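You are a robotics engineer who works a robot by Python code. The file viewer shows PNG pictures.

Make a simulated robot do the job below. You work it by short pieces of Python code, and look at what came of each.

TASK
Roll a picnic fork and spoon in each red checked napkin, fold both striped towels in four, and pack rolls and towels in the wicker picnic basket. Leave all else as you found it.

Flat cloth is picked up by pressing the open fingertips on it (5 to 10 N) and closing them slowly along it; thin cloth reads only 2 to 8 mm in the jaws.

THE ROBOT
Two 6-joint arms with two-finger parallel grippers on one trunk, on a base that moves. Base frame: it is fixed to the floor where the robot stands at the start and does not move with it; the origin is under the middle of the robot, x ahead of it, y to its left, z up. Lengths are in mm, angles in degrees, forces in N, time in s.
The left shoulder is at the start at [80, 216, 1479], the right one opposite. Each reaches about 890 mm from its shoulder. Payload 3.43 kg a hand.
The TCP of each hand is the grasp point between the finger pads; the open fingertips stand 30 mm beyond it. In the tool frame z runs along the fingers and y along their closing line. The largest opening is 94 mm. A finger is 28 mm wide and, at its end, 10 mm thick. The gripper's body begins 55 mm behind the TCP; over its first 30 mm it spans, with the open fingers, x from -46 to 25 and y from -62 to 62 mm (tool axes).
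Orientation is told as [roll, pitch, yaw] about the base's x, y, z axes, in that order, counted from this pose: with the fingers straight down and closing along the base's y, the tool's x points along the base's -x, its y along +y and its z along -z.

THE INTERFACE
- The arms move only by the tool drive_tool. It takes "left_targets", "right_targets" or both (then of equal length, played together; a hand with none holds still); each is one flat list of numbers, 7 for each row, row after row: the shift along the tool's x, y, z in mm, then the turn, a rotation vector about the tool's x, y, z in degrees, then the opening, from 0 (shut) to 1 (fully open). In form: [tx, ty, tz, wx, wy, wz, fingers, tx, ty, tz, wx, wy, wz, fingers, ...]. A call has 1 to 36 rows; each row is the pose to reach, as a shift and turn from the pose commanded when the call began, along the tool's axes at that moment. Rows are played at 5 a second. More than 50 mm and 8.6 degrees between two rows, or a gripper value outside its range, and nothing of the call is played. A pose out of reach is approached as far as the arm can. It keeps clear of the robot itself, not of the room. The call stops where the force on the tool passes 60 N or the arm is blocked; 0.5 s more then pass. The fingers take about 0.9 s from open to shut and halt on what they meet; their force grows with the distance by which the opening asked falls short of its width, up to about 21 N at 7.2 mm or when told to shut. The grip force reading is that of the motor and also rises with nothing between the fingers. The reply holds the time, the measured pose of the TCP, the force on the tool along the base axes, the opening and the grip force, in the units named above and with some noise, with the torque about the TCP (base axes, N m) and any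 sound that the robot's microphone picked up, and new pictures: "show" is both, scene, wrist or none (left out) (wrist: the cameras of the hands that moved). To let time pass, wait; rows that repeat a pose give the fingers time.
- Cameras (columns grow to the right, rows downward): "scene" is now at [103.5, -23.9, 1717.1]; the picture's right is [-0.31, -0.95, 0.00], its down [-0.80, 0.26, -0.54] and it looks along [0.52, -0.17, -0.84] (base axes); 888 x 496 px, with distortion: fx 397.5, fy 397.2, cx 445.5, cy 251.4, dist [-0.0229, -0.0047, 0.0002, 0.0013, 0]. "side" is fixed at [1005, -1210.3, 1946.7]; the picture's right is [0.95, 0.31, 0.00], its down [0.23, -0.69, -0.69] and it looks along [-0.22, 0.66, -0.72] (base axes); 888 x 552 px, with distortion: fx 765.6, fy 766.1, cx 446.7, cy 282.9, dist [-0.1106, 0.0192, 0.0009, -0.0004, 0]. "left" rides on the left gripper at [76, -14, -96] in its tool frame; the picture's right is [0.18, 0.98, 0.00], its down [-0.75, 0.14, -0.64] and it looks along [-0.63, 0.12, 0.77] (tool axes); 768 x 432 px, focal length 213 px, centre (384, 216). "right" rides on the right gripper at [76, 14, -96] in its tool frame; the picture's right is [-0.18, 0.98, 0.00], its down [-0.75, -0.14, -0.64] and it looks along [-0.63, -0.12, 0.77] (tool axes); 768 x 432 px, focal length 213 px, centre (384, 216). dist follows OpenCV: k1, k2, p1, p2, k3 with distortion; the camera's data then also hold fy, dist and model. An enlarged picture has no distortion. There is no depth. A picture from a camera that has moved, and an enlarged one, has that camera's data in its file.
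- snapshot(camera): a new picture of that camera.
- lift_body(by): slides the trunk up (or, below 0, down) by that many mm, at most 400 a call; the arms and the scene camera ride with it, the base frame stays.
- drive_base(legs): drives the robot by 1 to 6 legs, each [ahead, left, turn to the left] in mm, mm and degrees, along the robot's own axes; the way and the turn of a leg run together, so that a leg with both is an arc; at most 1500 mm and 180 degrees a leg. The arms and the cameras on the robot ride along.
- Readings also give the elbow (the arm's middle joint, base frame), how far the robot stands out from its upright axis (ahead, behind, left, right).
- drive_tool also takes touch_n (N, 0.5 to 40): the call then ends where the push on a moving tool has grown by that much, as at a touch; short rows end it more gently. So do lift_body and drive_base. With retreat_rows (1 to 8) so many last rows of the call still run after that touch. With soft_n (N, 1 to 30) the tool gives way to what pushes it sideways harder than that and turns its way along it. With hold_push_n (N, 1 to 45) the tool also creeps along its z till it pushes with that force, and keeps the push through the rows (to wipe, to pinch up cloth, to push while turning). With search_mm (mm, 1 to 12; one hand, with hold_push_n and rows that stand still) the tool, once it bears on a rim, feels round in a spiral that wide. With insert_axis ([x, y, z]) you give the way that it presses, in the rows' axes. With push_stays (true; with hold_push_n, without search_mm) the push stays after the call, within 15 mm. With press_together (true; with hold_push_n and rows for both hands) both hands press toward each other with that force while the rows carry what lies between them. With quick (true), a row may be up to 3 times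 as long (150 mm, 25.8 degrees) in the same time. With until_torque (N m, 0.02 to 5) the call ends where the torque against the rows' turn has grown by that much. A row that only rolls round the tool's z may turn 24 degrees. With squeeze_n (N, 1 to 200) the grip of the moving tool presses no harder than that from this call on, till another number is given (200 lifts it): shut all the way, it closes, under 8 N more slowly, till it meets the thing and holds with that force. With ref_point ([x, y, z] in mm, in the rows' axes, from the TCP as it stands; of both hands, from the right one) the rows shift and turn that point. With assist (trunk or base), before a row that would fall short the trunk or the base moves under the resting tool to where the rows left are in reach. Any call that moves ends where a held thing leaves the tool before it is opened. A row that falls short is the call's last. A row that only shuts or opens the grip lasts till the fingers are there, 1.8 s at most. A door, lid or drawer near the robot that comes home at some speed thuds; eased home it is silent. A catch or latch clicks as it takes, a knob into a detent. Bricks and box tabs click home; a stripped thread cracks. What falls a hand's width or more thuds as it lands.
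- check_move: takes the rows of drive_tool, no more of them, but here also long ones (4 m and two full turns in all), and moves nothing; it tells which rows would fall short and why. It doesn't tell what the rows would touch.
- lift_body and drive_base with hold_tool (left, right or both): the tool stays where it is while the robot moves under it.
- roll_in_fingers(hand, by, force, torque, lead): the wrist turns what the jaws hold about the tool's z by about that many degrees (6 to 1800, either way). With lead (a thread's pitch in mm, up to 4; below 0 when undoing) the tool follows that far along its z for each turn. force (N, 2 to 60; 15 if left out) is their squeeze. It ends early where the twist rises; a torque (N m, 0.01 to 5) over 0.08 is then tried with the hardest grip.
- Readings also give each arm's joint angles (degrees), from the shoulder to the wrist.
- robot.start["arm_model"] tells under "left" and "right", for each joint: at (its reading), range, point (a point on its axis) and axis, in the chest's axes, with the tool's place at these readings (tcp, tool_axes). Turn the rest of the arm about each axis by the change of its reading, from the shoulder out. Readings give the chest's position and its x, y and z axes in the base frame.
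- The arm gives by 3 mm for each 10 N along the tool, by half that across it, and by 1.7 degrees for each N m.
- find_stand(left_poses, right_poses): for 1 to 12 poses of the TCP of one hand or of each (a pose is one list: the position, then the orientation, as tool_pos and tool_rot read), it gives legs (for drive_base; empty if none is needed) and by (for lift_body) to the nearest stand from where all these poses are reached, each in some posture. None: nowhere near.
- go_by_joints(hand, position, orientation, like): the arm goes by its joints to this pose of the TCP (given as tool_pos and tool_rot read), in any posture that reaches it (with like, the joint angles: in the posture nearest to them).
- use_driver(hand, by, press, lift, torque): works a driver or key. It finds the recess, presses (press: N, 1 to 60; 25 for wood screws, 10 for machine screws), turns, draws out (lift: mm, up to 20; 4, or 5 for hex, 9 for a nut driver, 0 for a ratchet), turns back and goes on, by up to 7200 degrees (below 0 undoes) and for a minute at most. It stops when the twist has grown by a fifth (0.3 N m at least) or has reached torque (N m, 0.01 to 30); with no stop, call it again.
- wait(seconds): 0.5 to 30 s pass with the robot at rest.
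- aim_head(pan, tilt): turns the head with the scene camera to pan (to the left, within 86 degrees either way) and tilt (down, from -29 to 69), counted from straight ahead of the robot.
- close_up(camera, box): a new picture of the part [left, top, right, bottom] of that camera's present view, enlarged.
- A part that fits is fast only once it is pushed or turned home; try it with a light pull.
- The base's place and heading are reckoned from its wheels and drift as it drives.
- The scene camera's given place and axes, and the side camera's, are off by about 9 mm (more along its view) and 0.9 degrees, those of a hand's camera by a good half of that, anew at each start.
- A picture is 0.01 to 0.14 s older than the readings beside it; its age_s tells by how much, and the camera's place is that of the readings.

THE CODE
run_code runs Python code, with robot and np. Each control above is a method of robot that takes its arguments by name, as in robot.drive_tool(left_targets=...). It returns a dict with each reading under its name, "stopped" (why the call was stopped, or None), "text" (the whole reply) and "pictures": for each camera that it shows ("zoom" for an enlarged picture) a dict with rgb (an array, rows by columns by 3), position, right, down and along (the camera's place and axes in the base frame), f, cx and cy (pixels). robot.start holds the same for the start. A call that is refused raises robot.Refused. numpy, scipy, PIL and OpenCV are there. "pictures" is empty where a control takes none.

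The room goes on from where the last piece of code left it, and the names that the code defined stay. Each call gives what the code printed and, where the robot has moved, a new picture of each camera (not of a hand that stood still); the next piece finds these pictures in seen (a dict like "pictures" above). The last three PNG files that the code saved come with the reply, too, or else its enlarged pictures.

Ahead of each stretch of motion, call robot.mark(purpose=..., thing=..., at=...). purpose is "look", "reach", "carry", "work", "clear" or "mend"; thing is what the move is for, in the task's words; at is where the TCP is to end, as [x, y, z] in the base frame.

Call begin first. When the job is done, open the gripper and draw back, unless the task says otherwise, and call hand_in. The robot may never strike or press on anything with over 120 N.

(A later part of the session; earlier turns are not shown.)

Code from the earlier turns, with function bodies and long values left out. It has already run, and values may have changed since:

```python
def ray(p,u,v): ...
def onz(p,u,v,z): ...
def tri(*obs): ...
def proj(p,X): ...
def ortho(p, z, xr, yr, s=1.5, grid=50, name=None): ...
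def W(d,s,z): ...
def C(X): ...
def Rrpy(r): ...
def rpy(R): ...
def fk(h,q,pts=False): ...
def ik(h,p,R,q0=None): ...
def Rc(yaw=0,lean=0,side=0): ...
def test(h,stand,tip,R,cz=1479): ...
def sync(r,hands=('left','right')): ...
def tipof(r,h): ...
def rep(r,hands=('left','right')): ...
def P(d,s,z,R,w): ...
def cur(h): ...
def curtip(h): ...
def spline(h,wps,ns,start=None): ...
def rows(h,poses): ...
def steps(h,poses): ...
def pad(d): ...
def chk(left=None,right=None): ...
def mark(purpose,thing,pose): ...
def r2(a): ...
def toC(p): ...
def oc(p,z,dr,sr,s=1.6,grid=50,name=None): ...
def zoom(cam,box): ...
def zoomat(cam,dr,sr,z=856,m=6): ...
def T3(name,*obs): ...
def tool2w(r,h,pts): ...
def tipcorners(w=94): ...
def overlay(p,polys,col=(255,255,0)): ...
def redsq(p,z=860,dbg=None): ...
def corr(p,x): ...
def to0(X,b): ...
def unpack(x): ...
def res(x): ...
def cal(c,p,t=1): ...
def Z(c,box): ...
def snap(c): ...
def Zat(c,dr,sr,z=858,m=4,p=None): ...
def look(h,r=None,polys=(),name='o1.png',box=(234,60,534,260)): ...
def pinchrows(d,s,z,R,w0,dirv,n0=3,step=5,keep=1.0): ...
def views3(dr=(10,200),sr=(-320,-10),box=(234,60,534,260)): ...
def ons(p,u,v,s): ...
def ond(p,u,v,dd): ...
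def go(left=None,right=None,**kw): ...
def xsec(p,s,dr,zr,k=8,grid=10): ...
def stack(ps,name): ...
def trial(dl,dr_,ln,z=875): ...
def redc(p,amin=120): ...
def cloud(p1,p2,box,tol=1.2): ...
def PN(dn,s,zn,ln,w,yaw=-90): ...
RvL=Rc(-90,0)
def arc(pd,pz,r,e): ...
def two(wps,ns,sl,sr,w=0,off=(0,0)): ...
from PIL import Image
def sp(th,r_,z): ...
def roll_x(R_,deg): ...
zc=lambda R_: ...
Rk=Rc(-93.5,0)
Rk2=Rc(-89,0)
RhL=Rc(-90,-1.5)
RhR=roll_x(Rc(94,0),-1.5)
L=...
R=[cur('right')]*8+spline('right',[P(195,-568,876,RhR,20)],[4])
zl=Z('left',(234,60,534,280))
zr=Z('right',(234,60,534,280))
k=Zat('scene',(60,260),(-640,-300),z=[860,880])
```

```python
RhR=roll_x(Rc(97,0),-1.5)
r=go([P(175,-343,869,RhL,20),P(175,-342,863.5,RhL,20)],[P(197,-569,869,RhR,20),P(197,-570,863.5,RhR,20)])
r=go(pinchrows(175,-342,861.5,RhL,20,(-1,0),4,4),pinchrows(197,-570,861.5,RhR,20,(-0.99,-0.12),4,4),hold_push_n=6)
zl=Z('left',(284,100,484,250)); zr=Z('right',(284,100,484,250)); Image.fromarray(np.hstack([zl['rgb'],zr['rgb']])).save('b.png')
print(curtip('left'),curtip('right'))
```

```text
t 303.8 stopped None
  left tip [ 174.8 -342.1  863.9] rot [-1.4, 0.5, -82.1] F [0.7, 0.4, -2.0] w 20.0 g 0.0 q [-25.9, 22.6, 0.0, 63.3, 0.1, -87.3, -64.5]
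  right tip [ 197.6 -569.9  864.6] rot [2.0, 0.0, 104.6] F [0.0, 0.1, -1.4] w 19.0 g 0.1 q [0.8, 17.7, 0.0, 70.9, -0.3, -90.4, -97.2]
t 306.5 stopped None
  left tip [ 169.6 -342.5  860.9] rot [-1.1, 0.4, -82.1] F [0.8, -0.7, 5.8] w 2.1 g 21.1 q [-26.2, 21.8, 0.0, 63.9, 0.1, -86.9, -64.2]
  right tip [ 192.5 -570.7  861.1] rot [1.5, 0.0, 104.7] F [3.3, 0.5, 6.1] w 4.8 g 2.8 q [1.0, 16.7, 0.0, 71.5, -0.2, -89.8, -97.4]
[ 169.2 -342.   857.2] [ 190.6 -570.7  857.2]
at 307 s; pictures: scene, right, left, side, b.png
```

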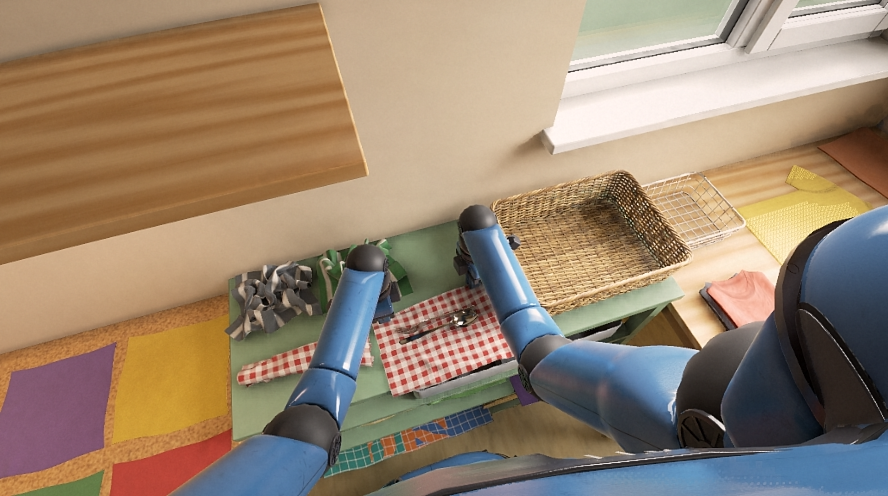

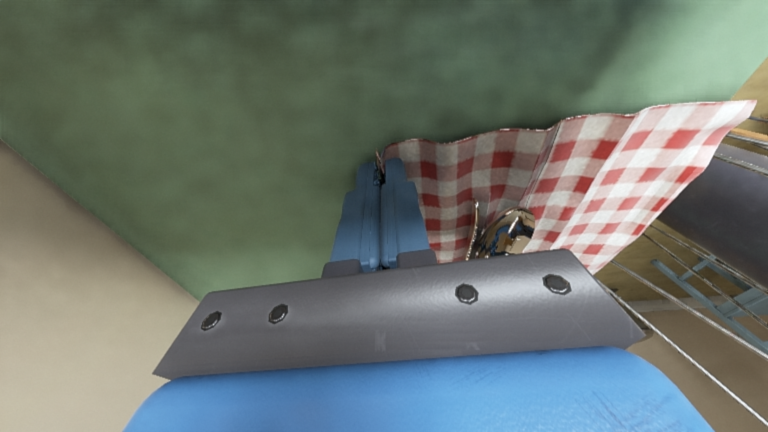

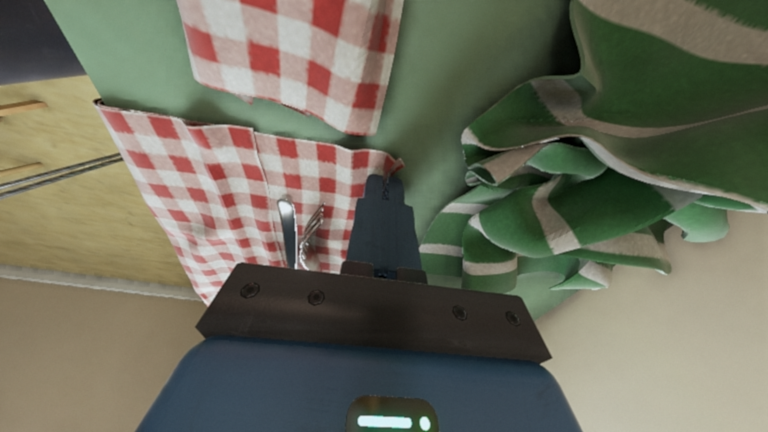

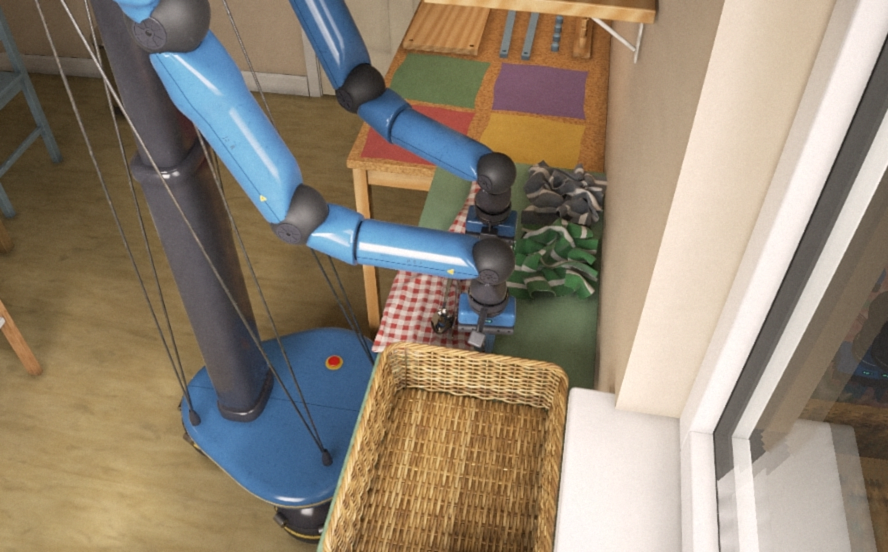

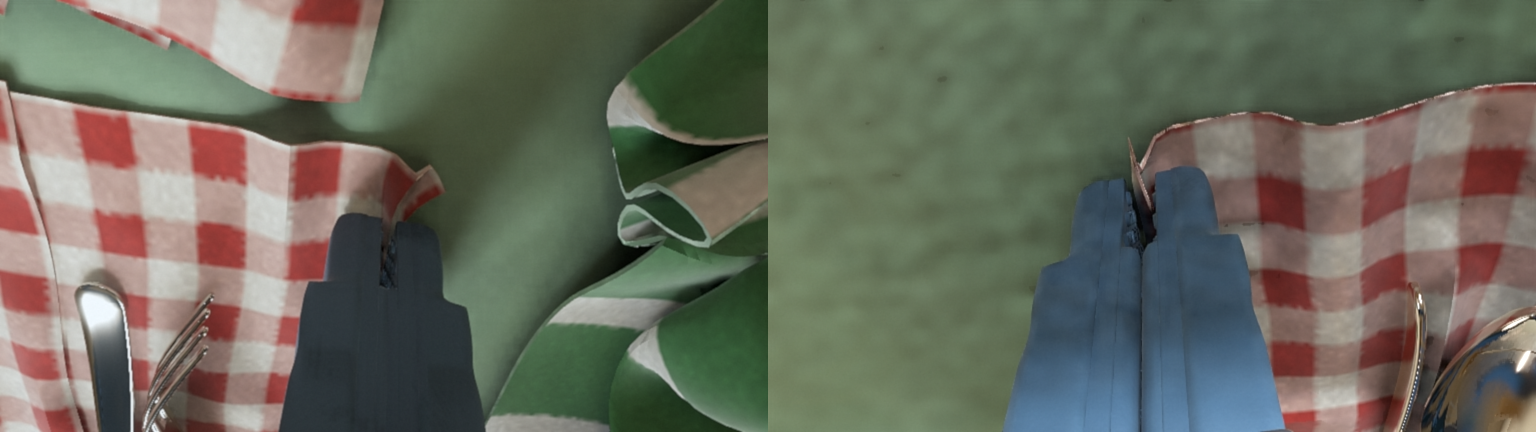

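```python
L=spline('left',[P(163,-342,880,Rc(-90,3),0),P(140,-342,902,Rc(-90,12),0),P(115,-342,901,Rc(-90,21),0),P(99,-342,889,Rc(-90,28),0)],[2,3,2,3])
R=spline('right',[P(183,-570.5,889,Rc(96,3),0),P(148,-571,918,Rc(92,12),0),P(108,-571,910,Rc(89,21),0),P(84,-571,885,Rc(88,28),0)],[2,3,2,3])
chk(L,R)
mark('work','red checked napkin',L[-1])
r=go(L,R)
zl,zr,g,k=views3((20,220),(-620,-300),(254,80,534,280))
```

```text
{'left': (10, (np.float64(15.3), np.float64(4.5))), 'right': (10, (np.float64(23.3), np.float64(4.7)))} every row is in reach
t 309.0 stopped None
  left tip [  96.9 -342.   890. ] rot [27.6, 0.1, -82.3] F [-0.3, -0.1, -1.3] w 2.0 g 21.4 q [-40.3, -5.1, 0.0, 98.8, -18.1, -72.7, -48.1]
  right tip [  83.9 -571.3  886.4] rot [-27.7, -1.0, 95.9] F [-0.8, -1.6, -0.5] w 1.7 g 21.4 q [1.8, -19.6, 0.0, 110.7, 0.7, -63.5, -89.4]
at 309 s; pictures: scene, right, left, side, o1.png, o2.png, o3.png
```

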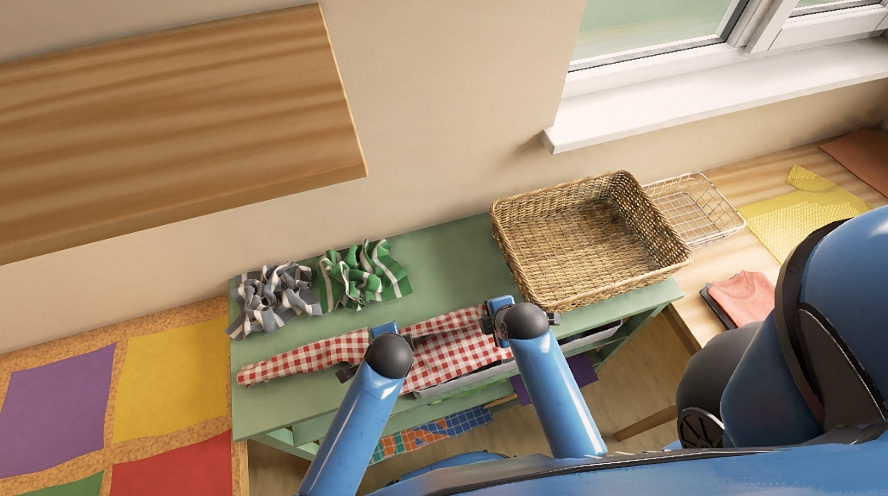

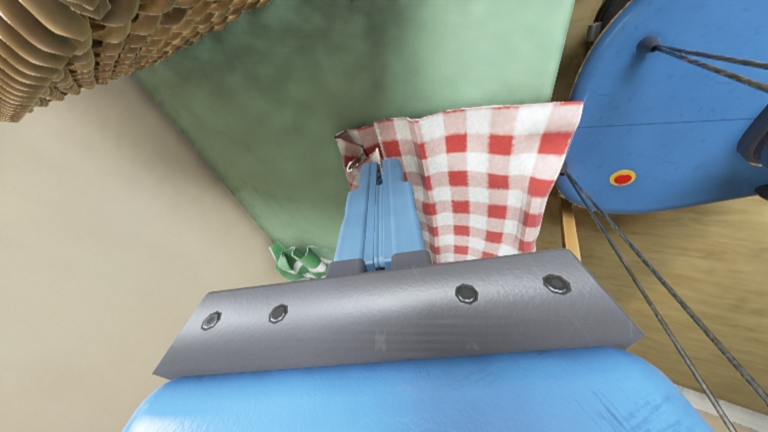

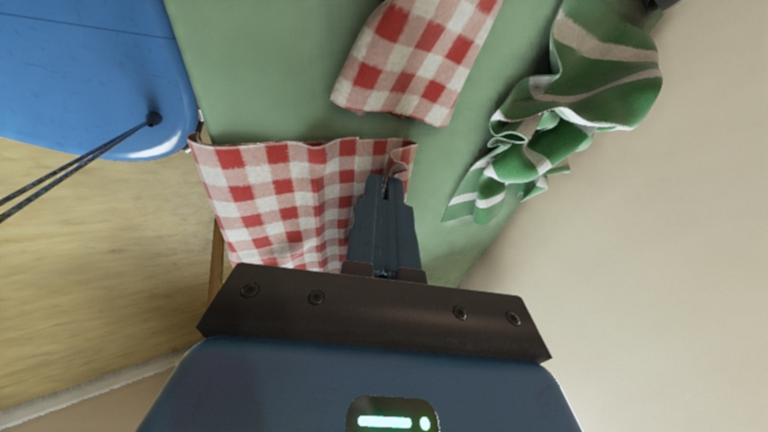

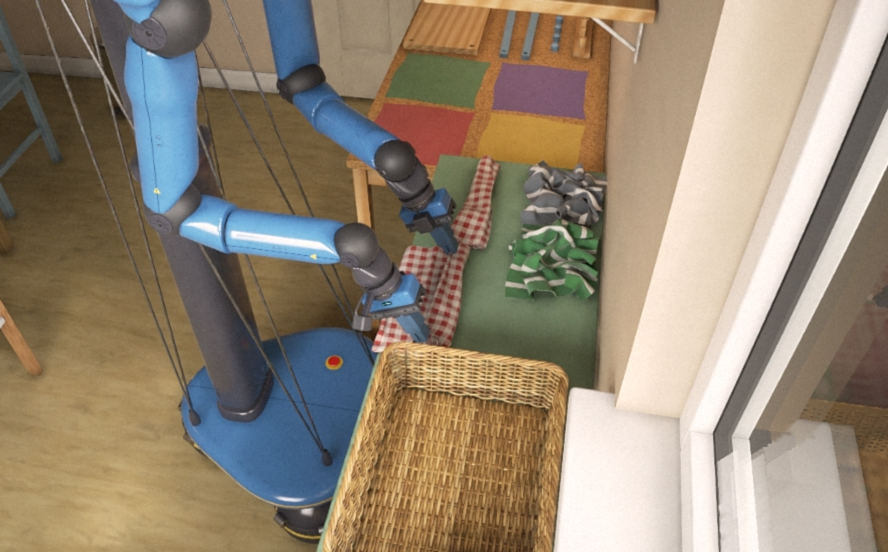

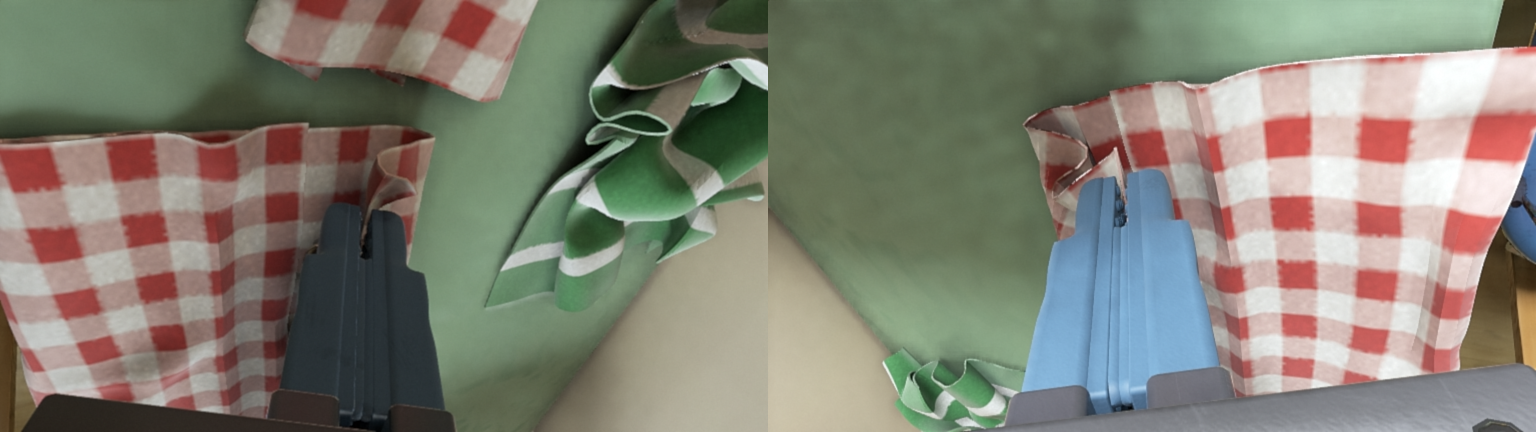

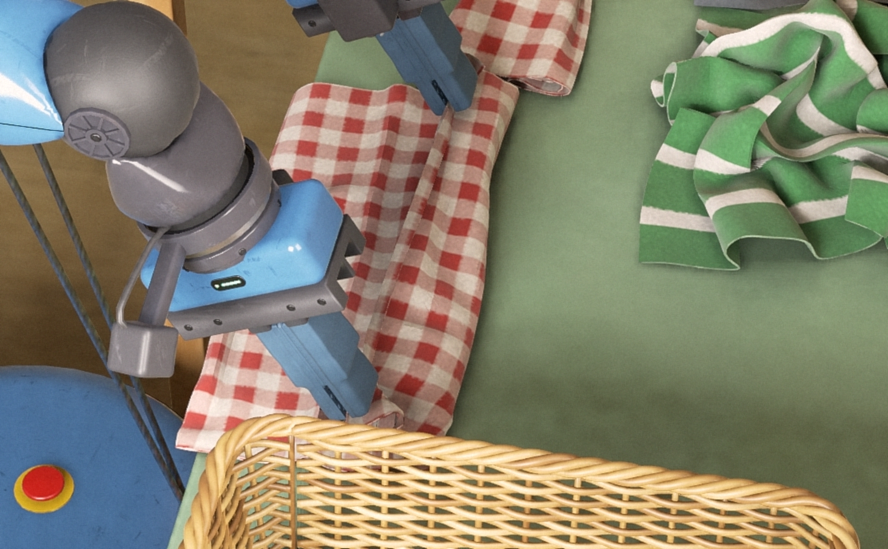

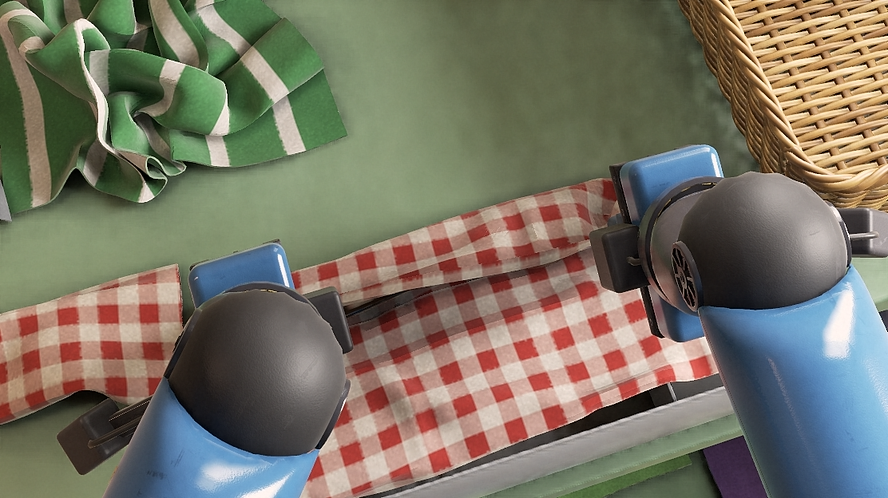

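```python
RaL=Rc(-90,28);RaR=Rc(88,28)
L=spline('left',[P(87,-342,877,RaL,0)],[2])+[P(87,-342,877,RaL,0),P(87,-342,878,RaL,14),P(86,-342,879,RaL,16),P(85,-342,881,RaL,17)]
R=spline('right',[P(77,-571,875,RaR,0)],[2])+[P(77,-571,875,RaR,0),P(77,-571,876,RaR,14),P(76,-571,878,RaR,16),P(75,-571,880,RaR,17)]
L+=spline('left',[P(72,-343,903,Rc(-90,22),20),P(45,-348,898,Rc(-90,8),24),P(40,-350,886,Rc(-90,0.5),24)],[2,2,2],start=L[-1])
R+=spline('right',[P(63,-570,903,Rc(89,22),20),P(42,-565,898,Rc(90,8),24),P(38,-563,886,Rc(90,0.5),24)],[2,2,2],start=R[-1])
chk(L,R)
mark('clear','red checked napkin',L[-1])
r=go(L,R)
zl,zr,g,k=views3((0,220),(-620,-300),(234,60,574,280))
Image.fromarray(np.hstack([oc(zl,864,(-20,170),(-410,-290),3.6,10),oc(zr,864,(-20,170),(-620,-500),3.6,10)])).save('o2.png')
```

```text
{'left': (12, (np.float64(16.5), np.float64(7.0))), 'right': (12, (np.float64(17.2), np.float64(7.0)))} every row is in reach
t 312.8 stopped None
  left tip [  38.8 -350.   886.7] rot [0.3, 0.2, -82.3] F [0.3, 0.2, -2.1] w 24.1 g 0.0 q [-36.4, 1.7, 0.0, 95.6, -0.3, -97.2, -54.2]
  right tip [  38.  -563.5  886.6] rot [-0.2, -0.3, 97.8] F [1.7, -1.3, -1.1] w 23.7 g 0.1 q [0.2, -9.9, 0.0, 107.6, 0.3, -97.5, -89.6]
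at 313 s; pictures: scene, right, left, side, o1.png, o3.png, o2.png
```

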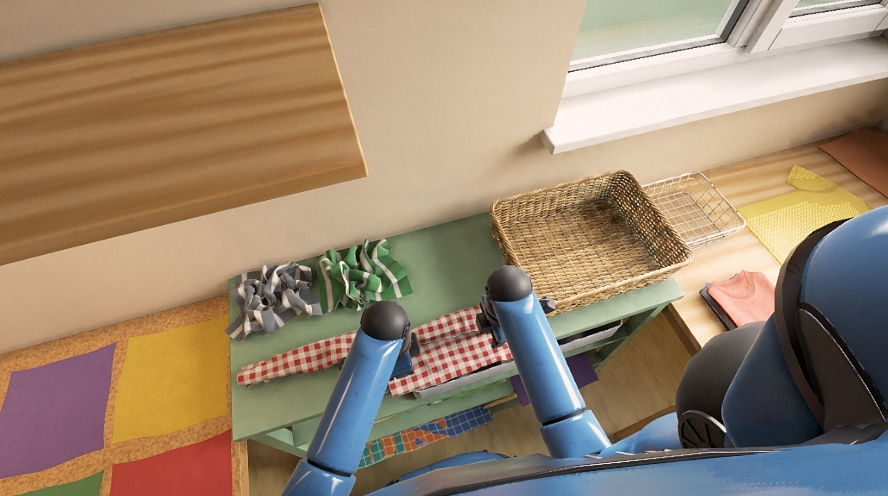

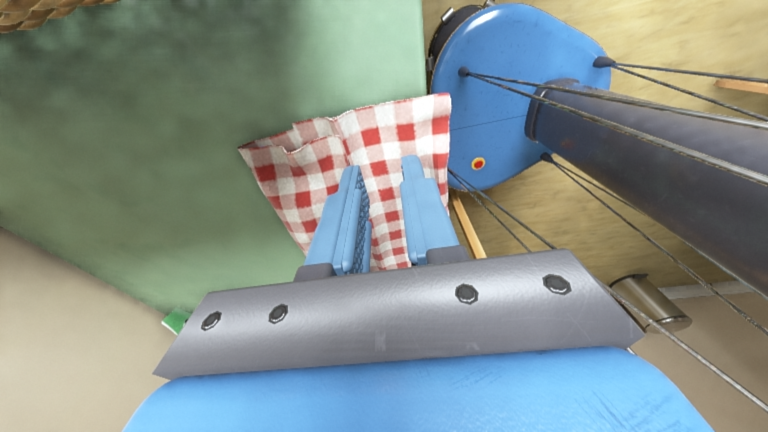

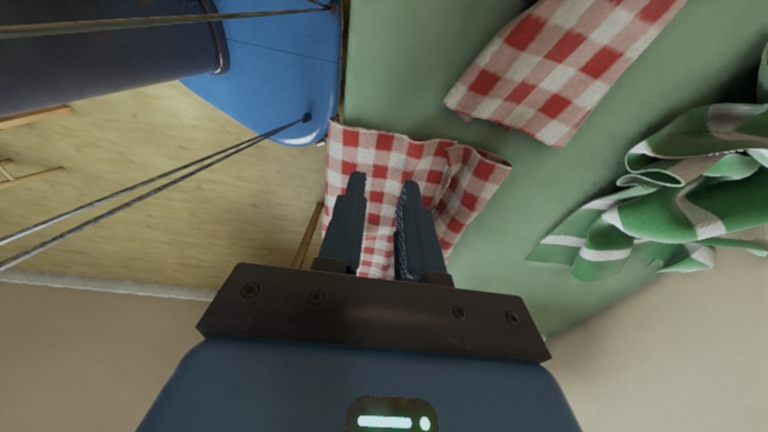

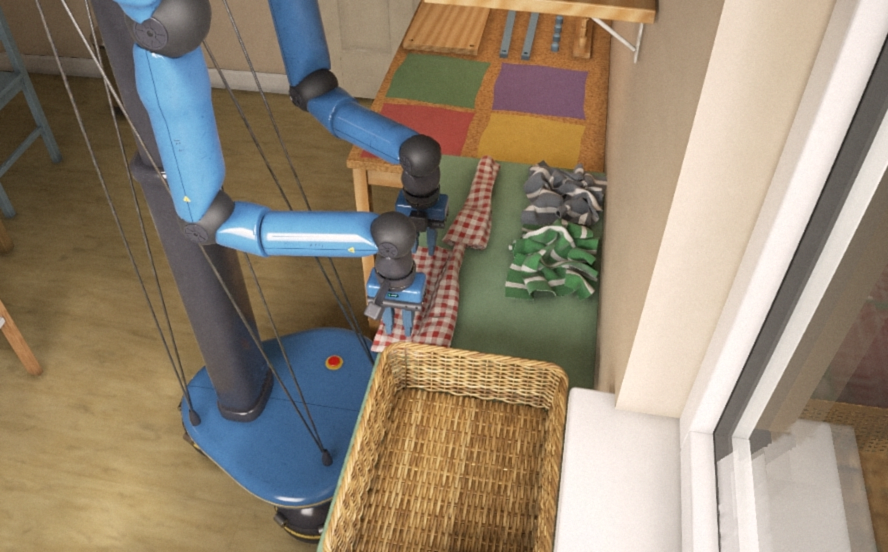

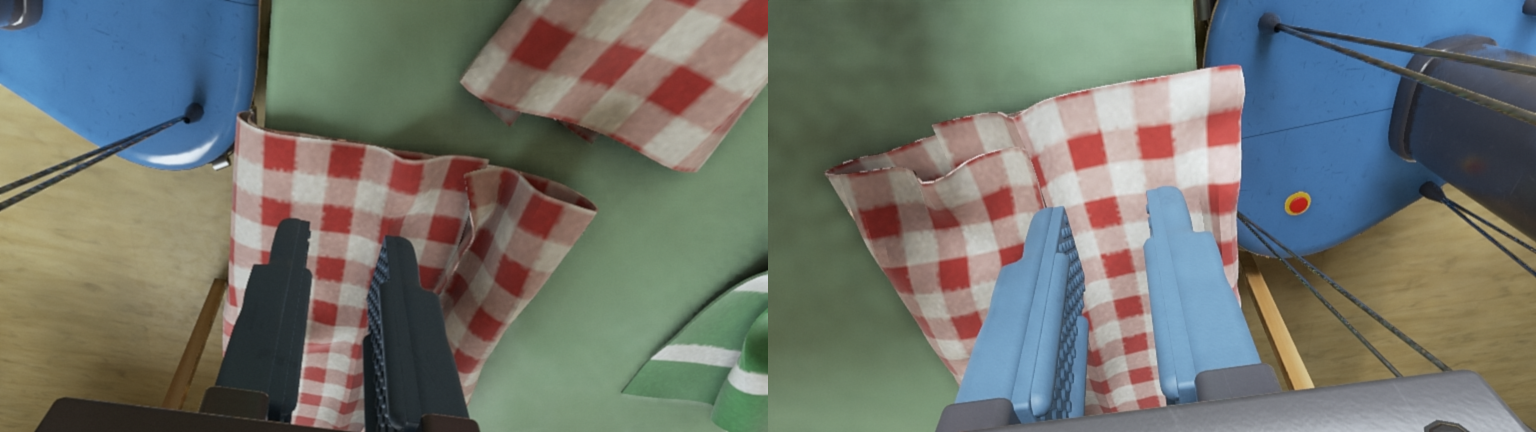

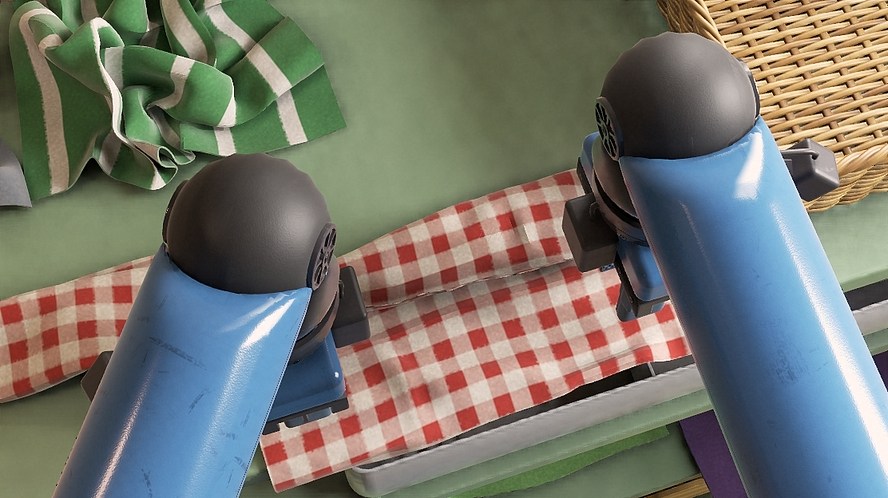

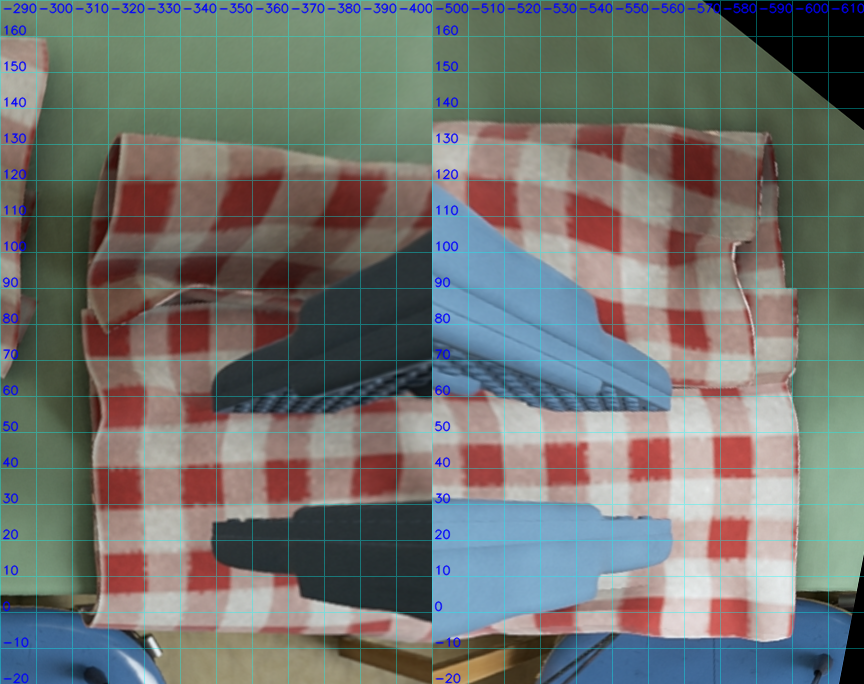

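```python
RwL=Rc(-90,0.5);RwR=Rc(90,0.5)
mark('reach','red checked napkin',P(37,-348,862,RwL,24))
r=go([P(38,-349,873,RwL,24),P(37,-348,864.5,RwL,24)],[P(38,-562,873,RwR,24),P(37,-561,864.5,RwR,24)])
r=go(pinchrows(37,-348,862.5,RwL,24,(-1,0),4,4),pinchrows(37,-561,862.5,RwR,24,(-1,0),4,4),hold_push_n=6)
zl=Z('left',(284,90,504,250)); zr=Z('right',(264,80,484,240)); Image.fromarray(np.hstack([zl['rgb'],zr['rgb']])).save('b.png')
print(curtip('left'),curtip('right'))
```

```text
t 313.7 stopped None
  left tip [  35.3 -347.6  865.3] rot [0.3, 0.2, -82.3] F [0.7, -0.2, -1.0] w 24.1 g 0.1 q [-36.5, 1.1, 0.0, 92.5, -0.3, -93.5, -54.2]
  right tip [  36.6 -561.5  864.9] rot [-0.2, -0.2, 97.8] F [0.0, -0.1, 0.0] w 23.7 g 0.0 q [-0.2, -10.1, 0.0, 103.9, 0.2, -93.6, -89.3]
t 316.4 stopped None
  left tip [  28.7 -348.7  861.4] rot [0.4, 0.0, -82.3] F [2.0, 1.0, 6.3] w 2.3 g 2.8 q [-37.1, 0.4, 0.0, 92.6, -0.2, -92.6, -53.5]
  right tip [  29.  -560.7  861.6] rot [-0.5, -0.1, 97.9] F [1.8, 0.6, 4.7] w 2.9 g 3.4 q [-0.5, -11.4, 0.0, 104.5, 0.1, -92.6, -89.1]
[  27.5 -349.1  857.4] [  28.  -560.9  858.5]
at 316 s; pictures: scene, right, left, side, b.png
```

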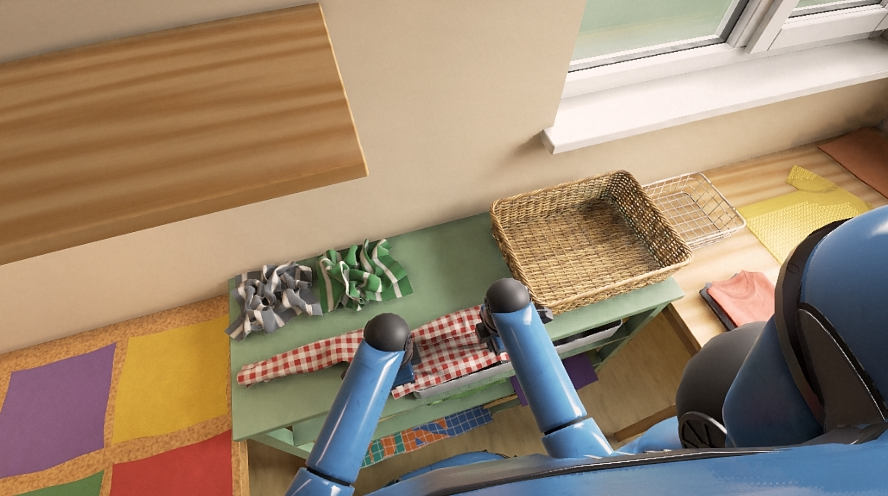

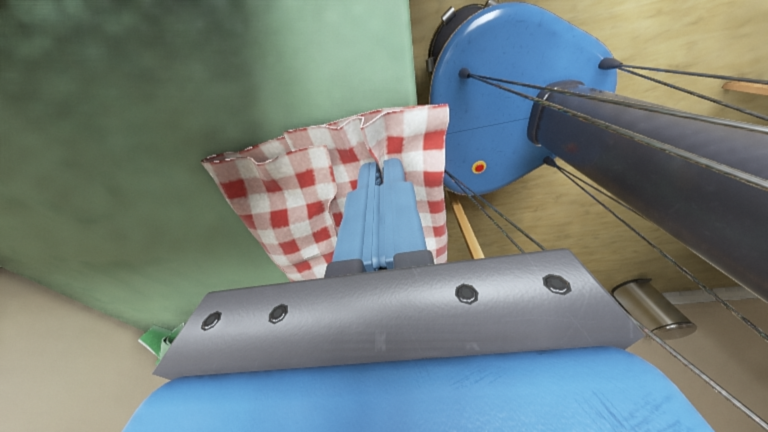

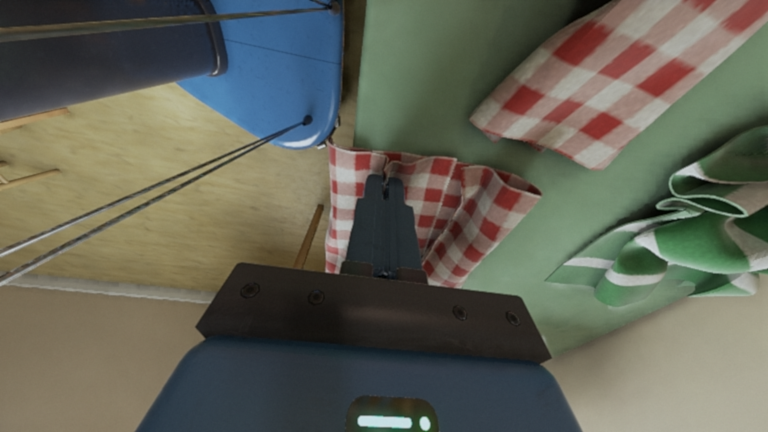

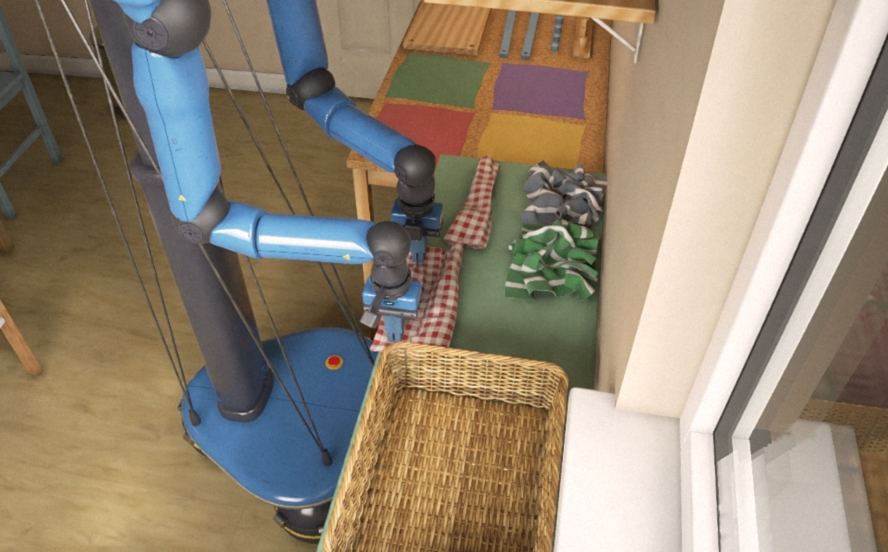

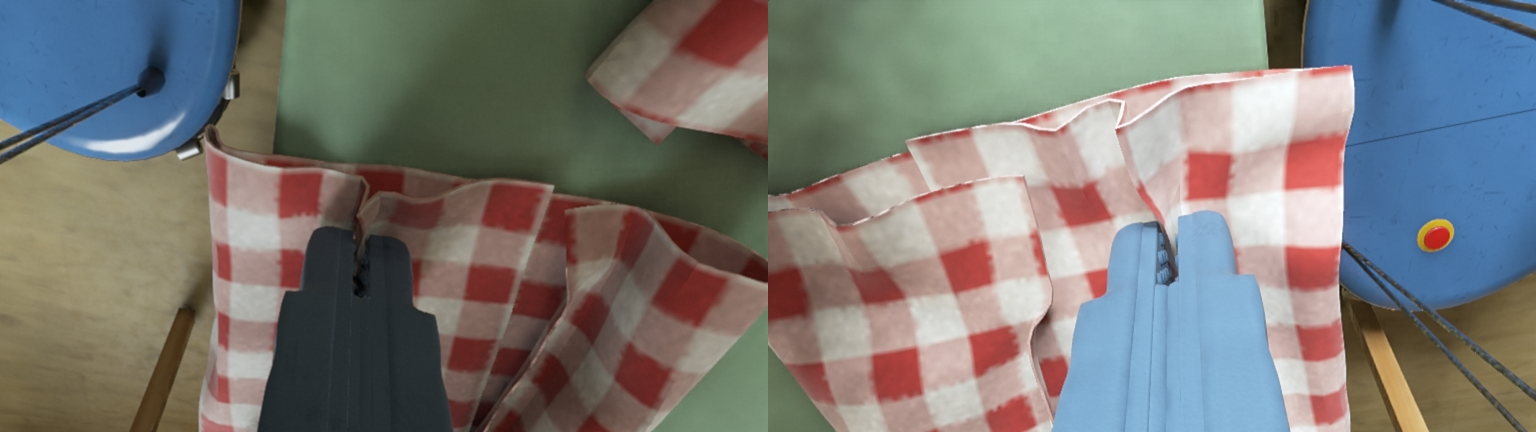

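```python
wps=[(8,0,869,3),(-10,0,903,10),(18,0,968,12),(62,0,991,9),(104,0,992,5)]
L,R=two(wps,[2,2,3,2,2],-348.5,-561)
chk(L,R)
mark('work','red checked napkin',L[-1])
r=go(L,R)
zl,zr,g,k=views3((20,200),(-620,-300),(254,60,534,280))
```

```text
{'left': (11, (np.float64(26.1), np.float64(3.5))), 'right': (11, (np.float64(26.1), np.float64(3.5)))} every row is in reach
t 319.2 stopped None
  left tip [ 103.7 -347.4  992.7] rot [4.6, 0.0, -82.4] F [0.7, -0.6, -0.2] w 2.1 g 2.4 q [-32.1, 10.2, 0.0, 104.4, -2.5, -110.6, -59.5]
  right tip [ 104.5 -561.6  993.1] rot [-4.9, -0.2, 97.5] F [0.1, -0.6, -2.4] w 1.8 g 20.6 q [-0.1, 0.6, 0.0, 116.3, 0.2, -112.0, -89.0]
at 320 s; pictures: scene, right, left, side, o1.png, o2.png, o3.png
```

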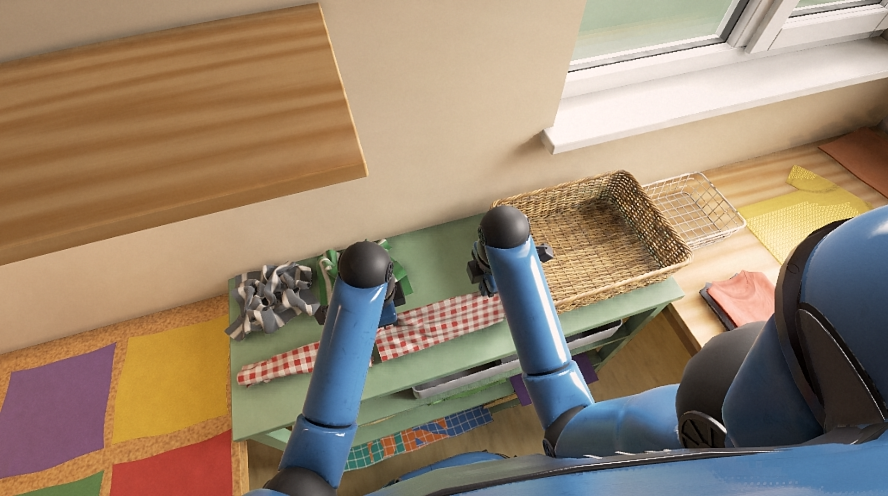

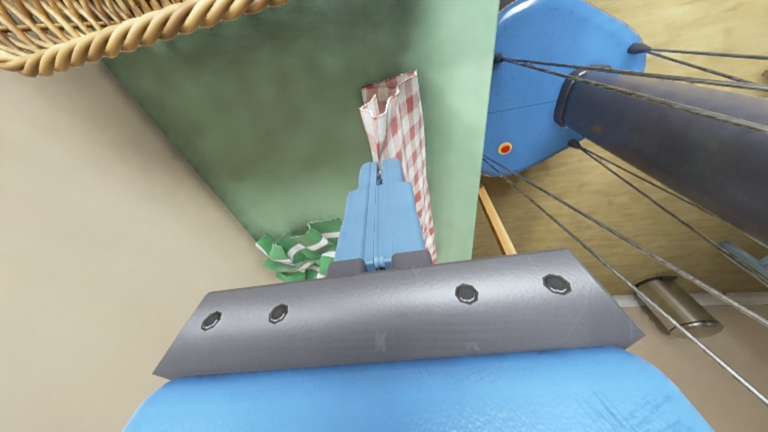

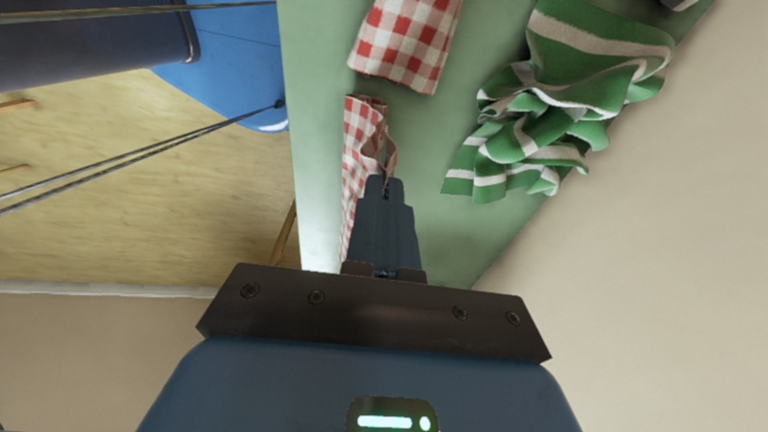

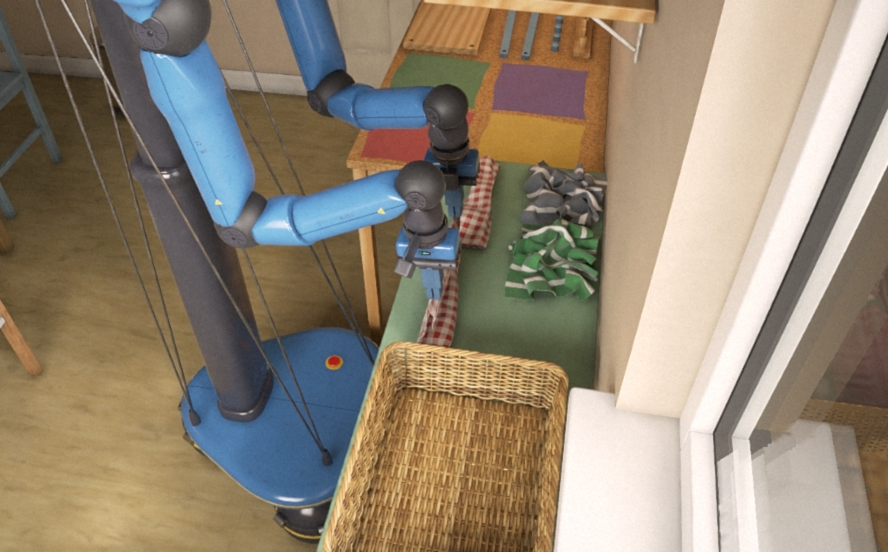

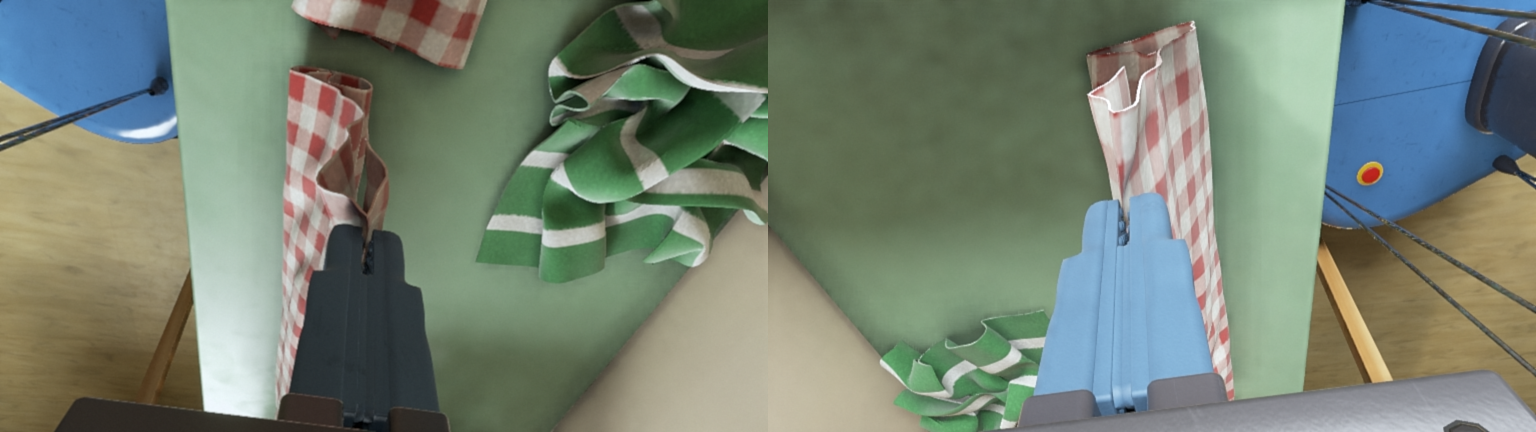

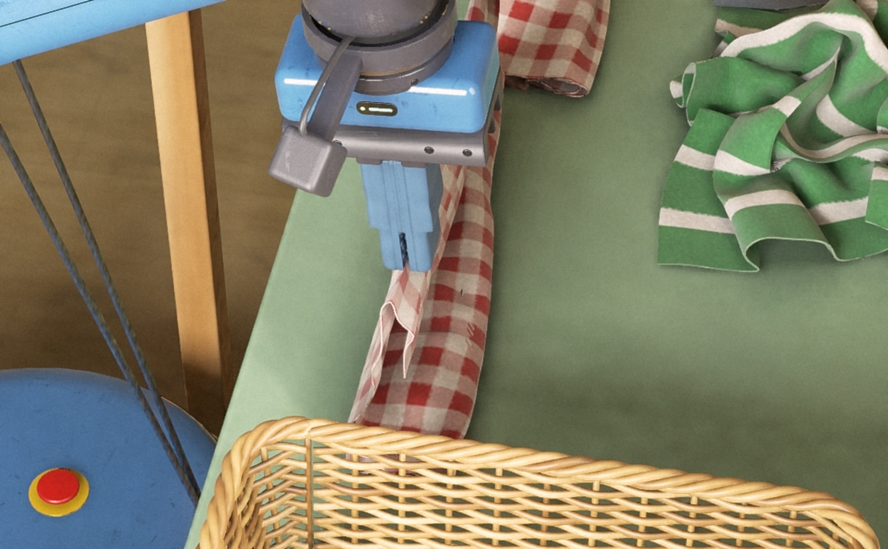

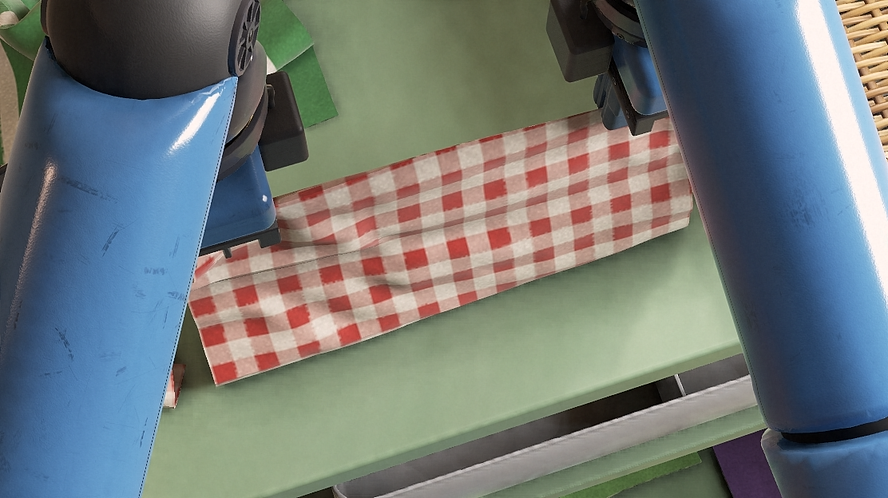

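```python
for nm,p,uv in [('foot L',k,(216,385)),('foot mid',k,(460,305)),('foot R',k,(690,225))]: print(nm,C(onz(p,uv[0],uv[1],865)))
T3('foot L',(k,216,385),(zl,290,70)); T3('foot R',(k,690,225),(zr,426,22))
print('far L',C(onz(zl,372,85,868)),'far R',C(onz(zr,320,55,868)))
for uv in [(490,170),(492,260),(485,350),(468,430)]: print('far side',C(onz(g,uv[0],uv[1],870)))
zl4=Z('left',(330,80,430,180)); zr4=Z('right',(340,55,440,155)); Image.fromarray(np.hstack([zl4['rgb'],zr4['rgb']])).save('b.png')
```

```text
foot L [  69.1 -317.   865. ]
foot mid [  71.5 -460.3  865. ]
foot R [  76.5 -604.4  865. ]
foot L [  67.1 -317.   870.3] [0.3, 0.3]
foot R [  75.2 -600.9  872.7] [2.0, 2.0]
far L [ 110.7 -316.8  868. ] far R [ 130.3 -594.8  868. ]
far side [ 112.9 -381.4  870. ]
far side [ 125.8 -449.9  870. ]
far side [ 133.2 -515.   870. ]
far side [ 134.  -570.6  870. ]
at 320 s; pictures: b.png
```

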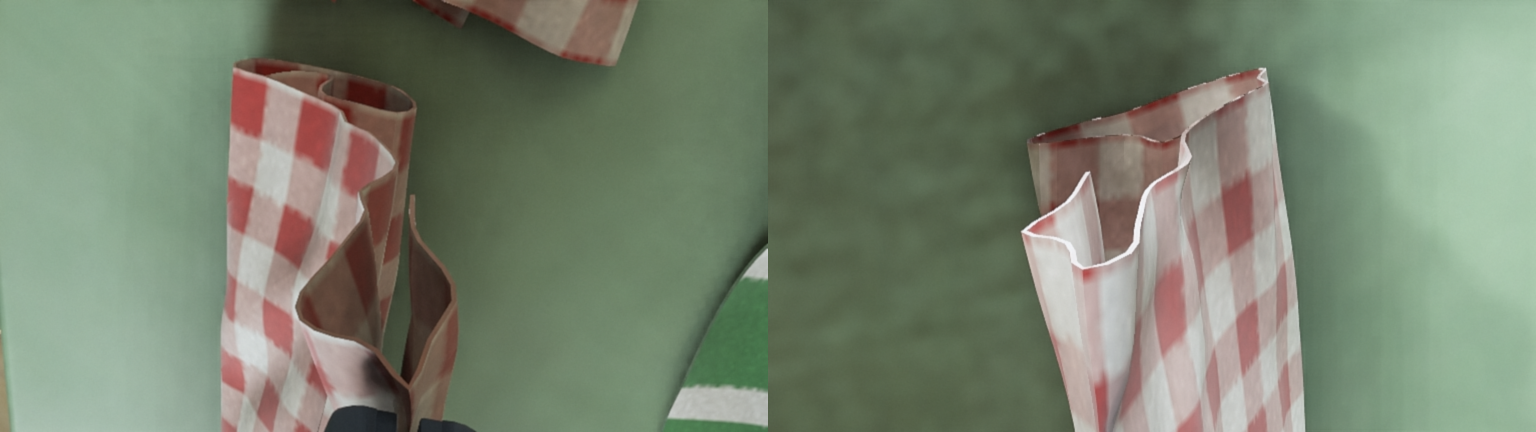

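```python
wps=[(147,0,975,10),(181,0,937,16),(195,0,902,20),(184,0,876,22)]
L,R=two(wps,[2,2,2,3],-348,-561,off=(-1,2))
chk(L,R)
mark('work','red checked napkin',L[-1])
r=go(L,R)
zl,zr,g,k=views3((40,260),(-620,-300),(214,60,554,280))
```

```text
{'left': (9, (np.float64(25.0), np.float64(3.0))), 'right': (9, (np.float64(25.1), np.float64(3.0)))} every row is in reach
t 322.5 stopped None
  left tip [ 181.7 -346.6  876.6] rot [21.8, 0.0, -82.3] F [-1.6, 0.2, -0.7] w 2.1 g 2.0 q [-31.3, 9.2, 0.0, 81.6, -11.5, -72.2, -57.5]
  right tip [ 186.2 -561.3  876.8] rot [-21.6, 0.0, 97.6] F [-0.1, -0.4, -1.0] w 1.7 g 21.0 q [-0.3, 0.0, 0.0, 92.8, -0.3, -71.3, -89.0]
at 323 s; pictures: scene, right, left, side, o1.png, o2.png, o3.png
```

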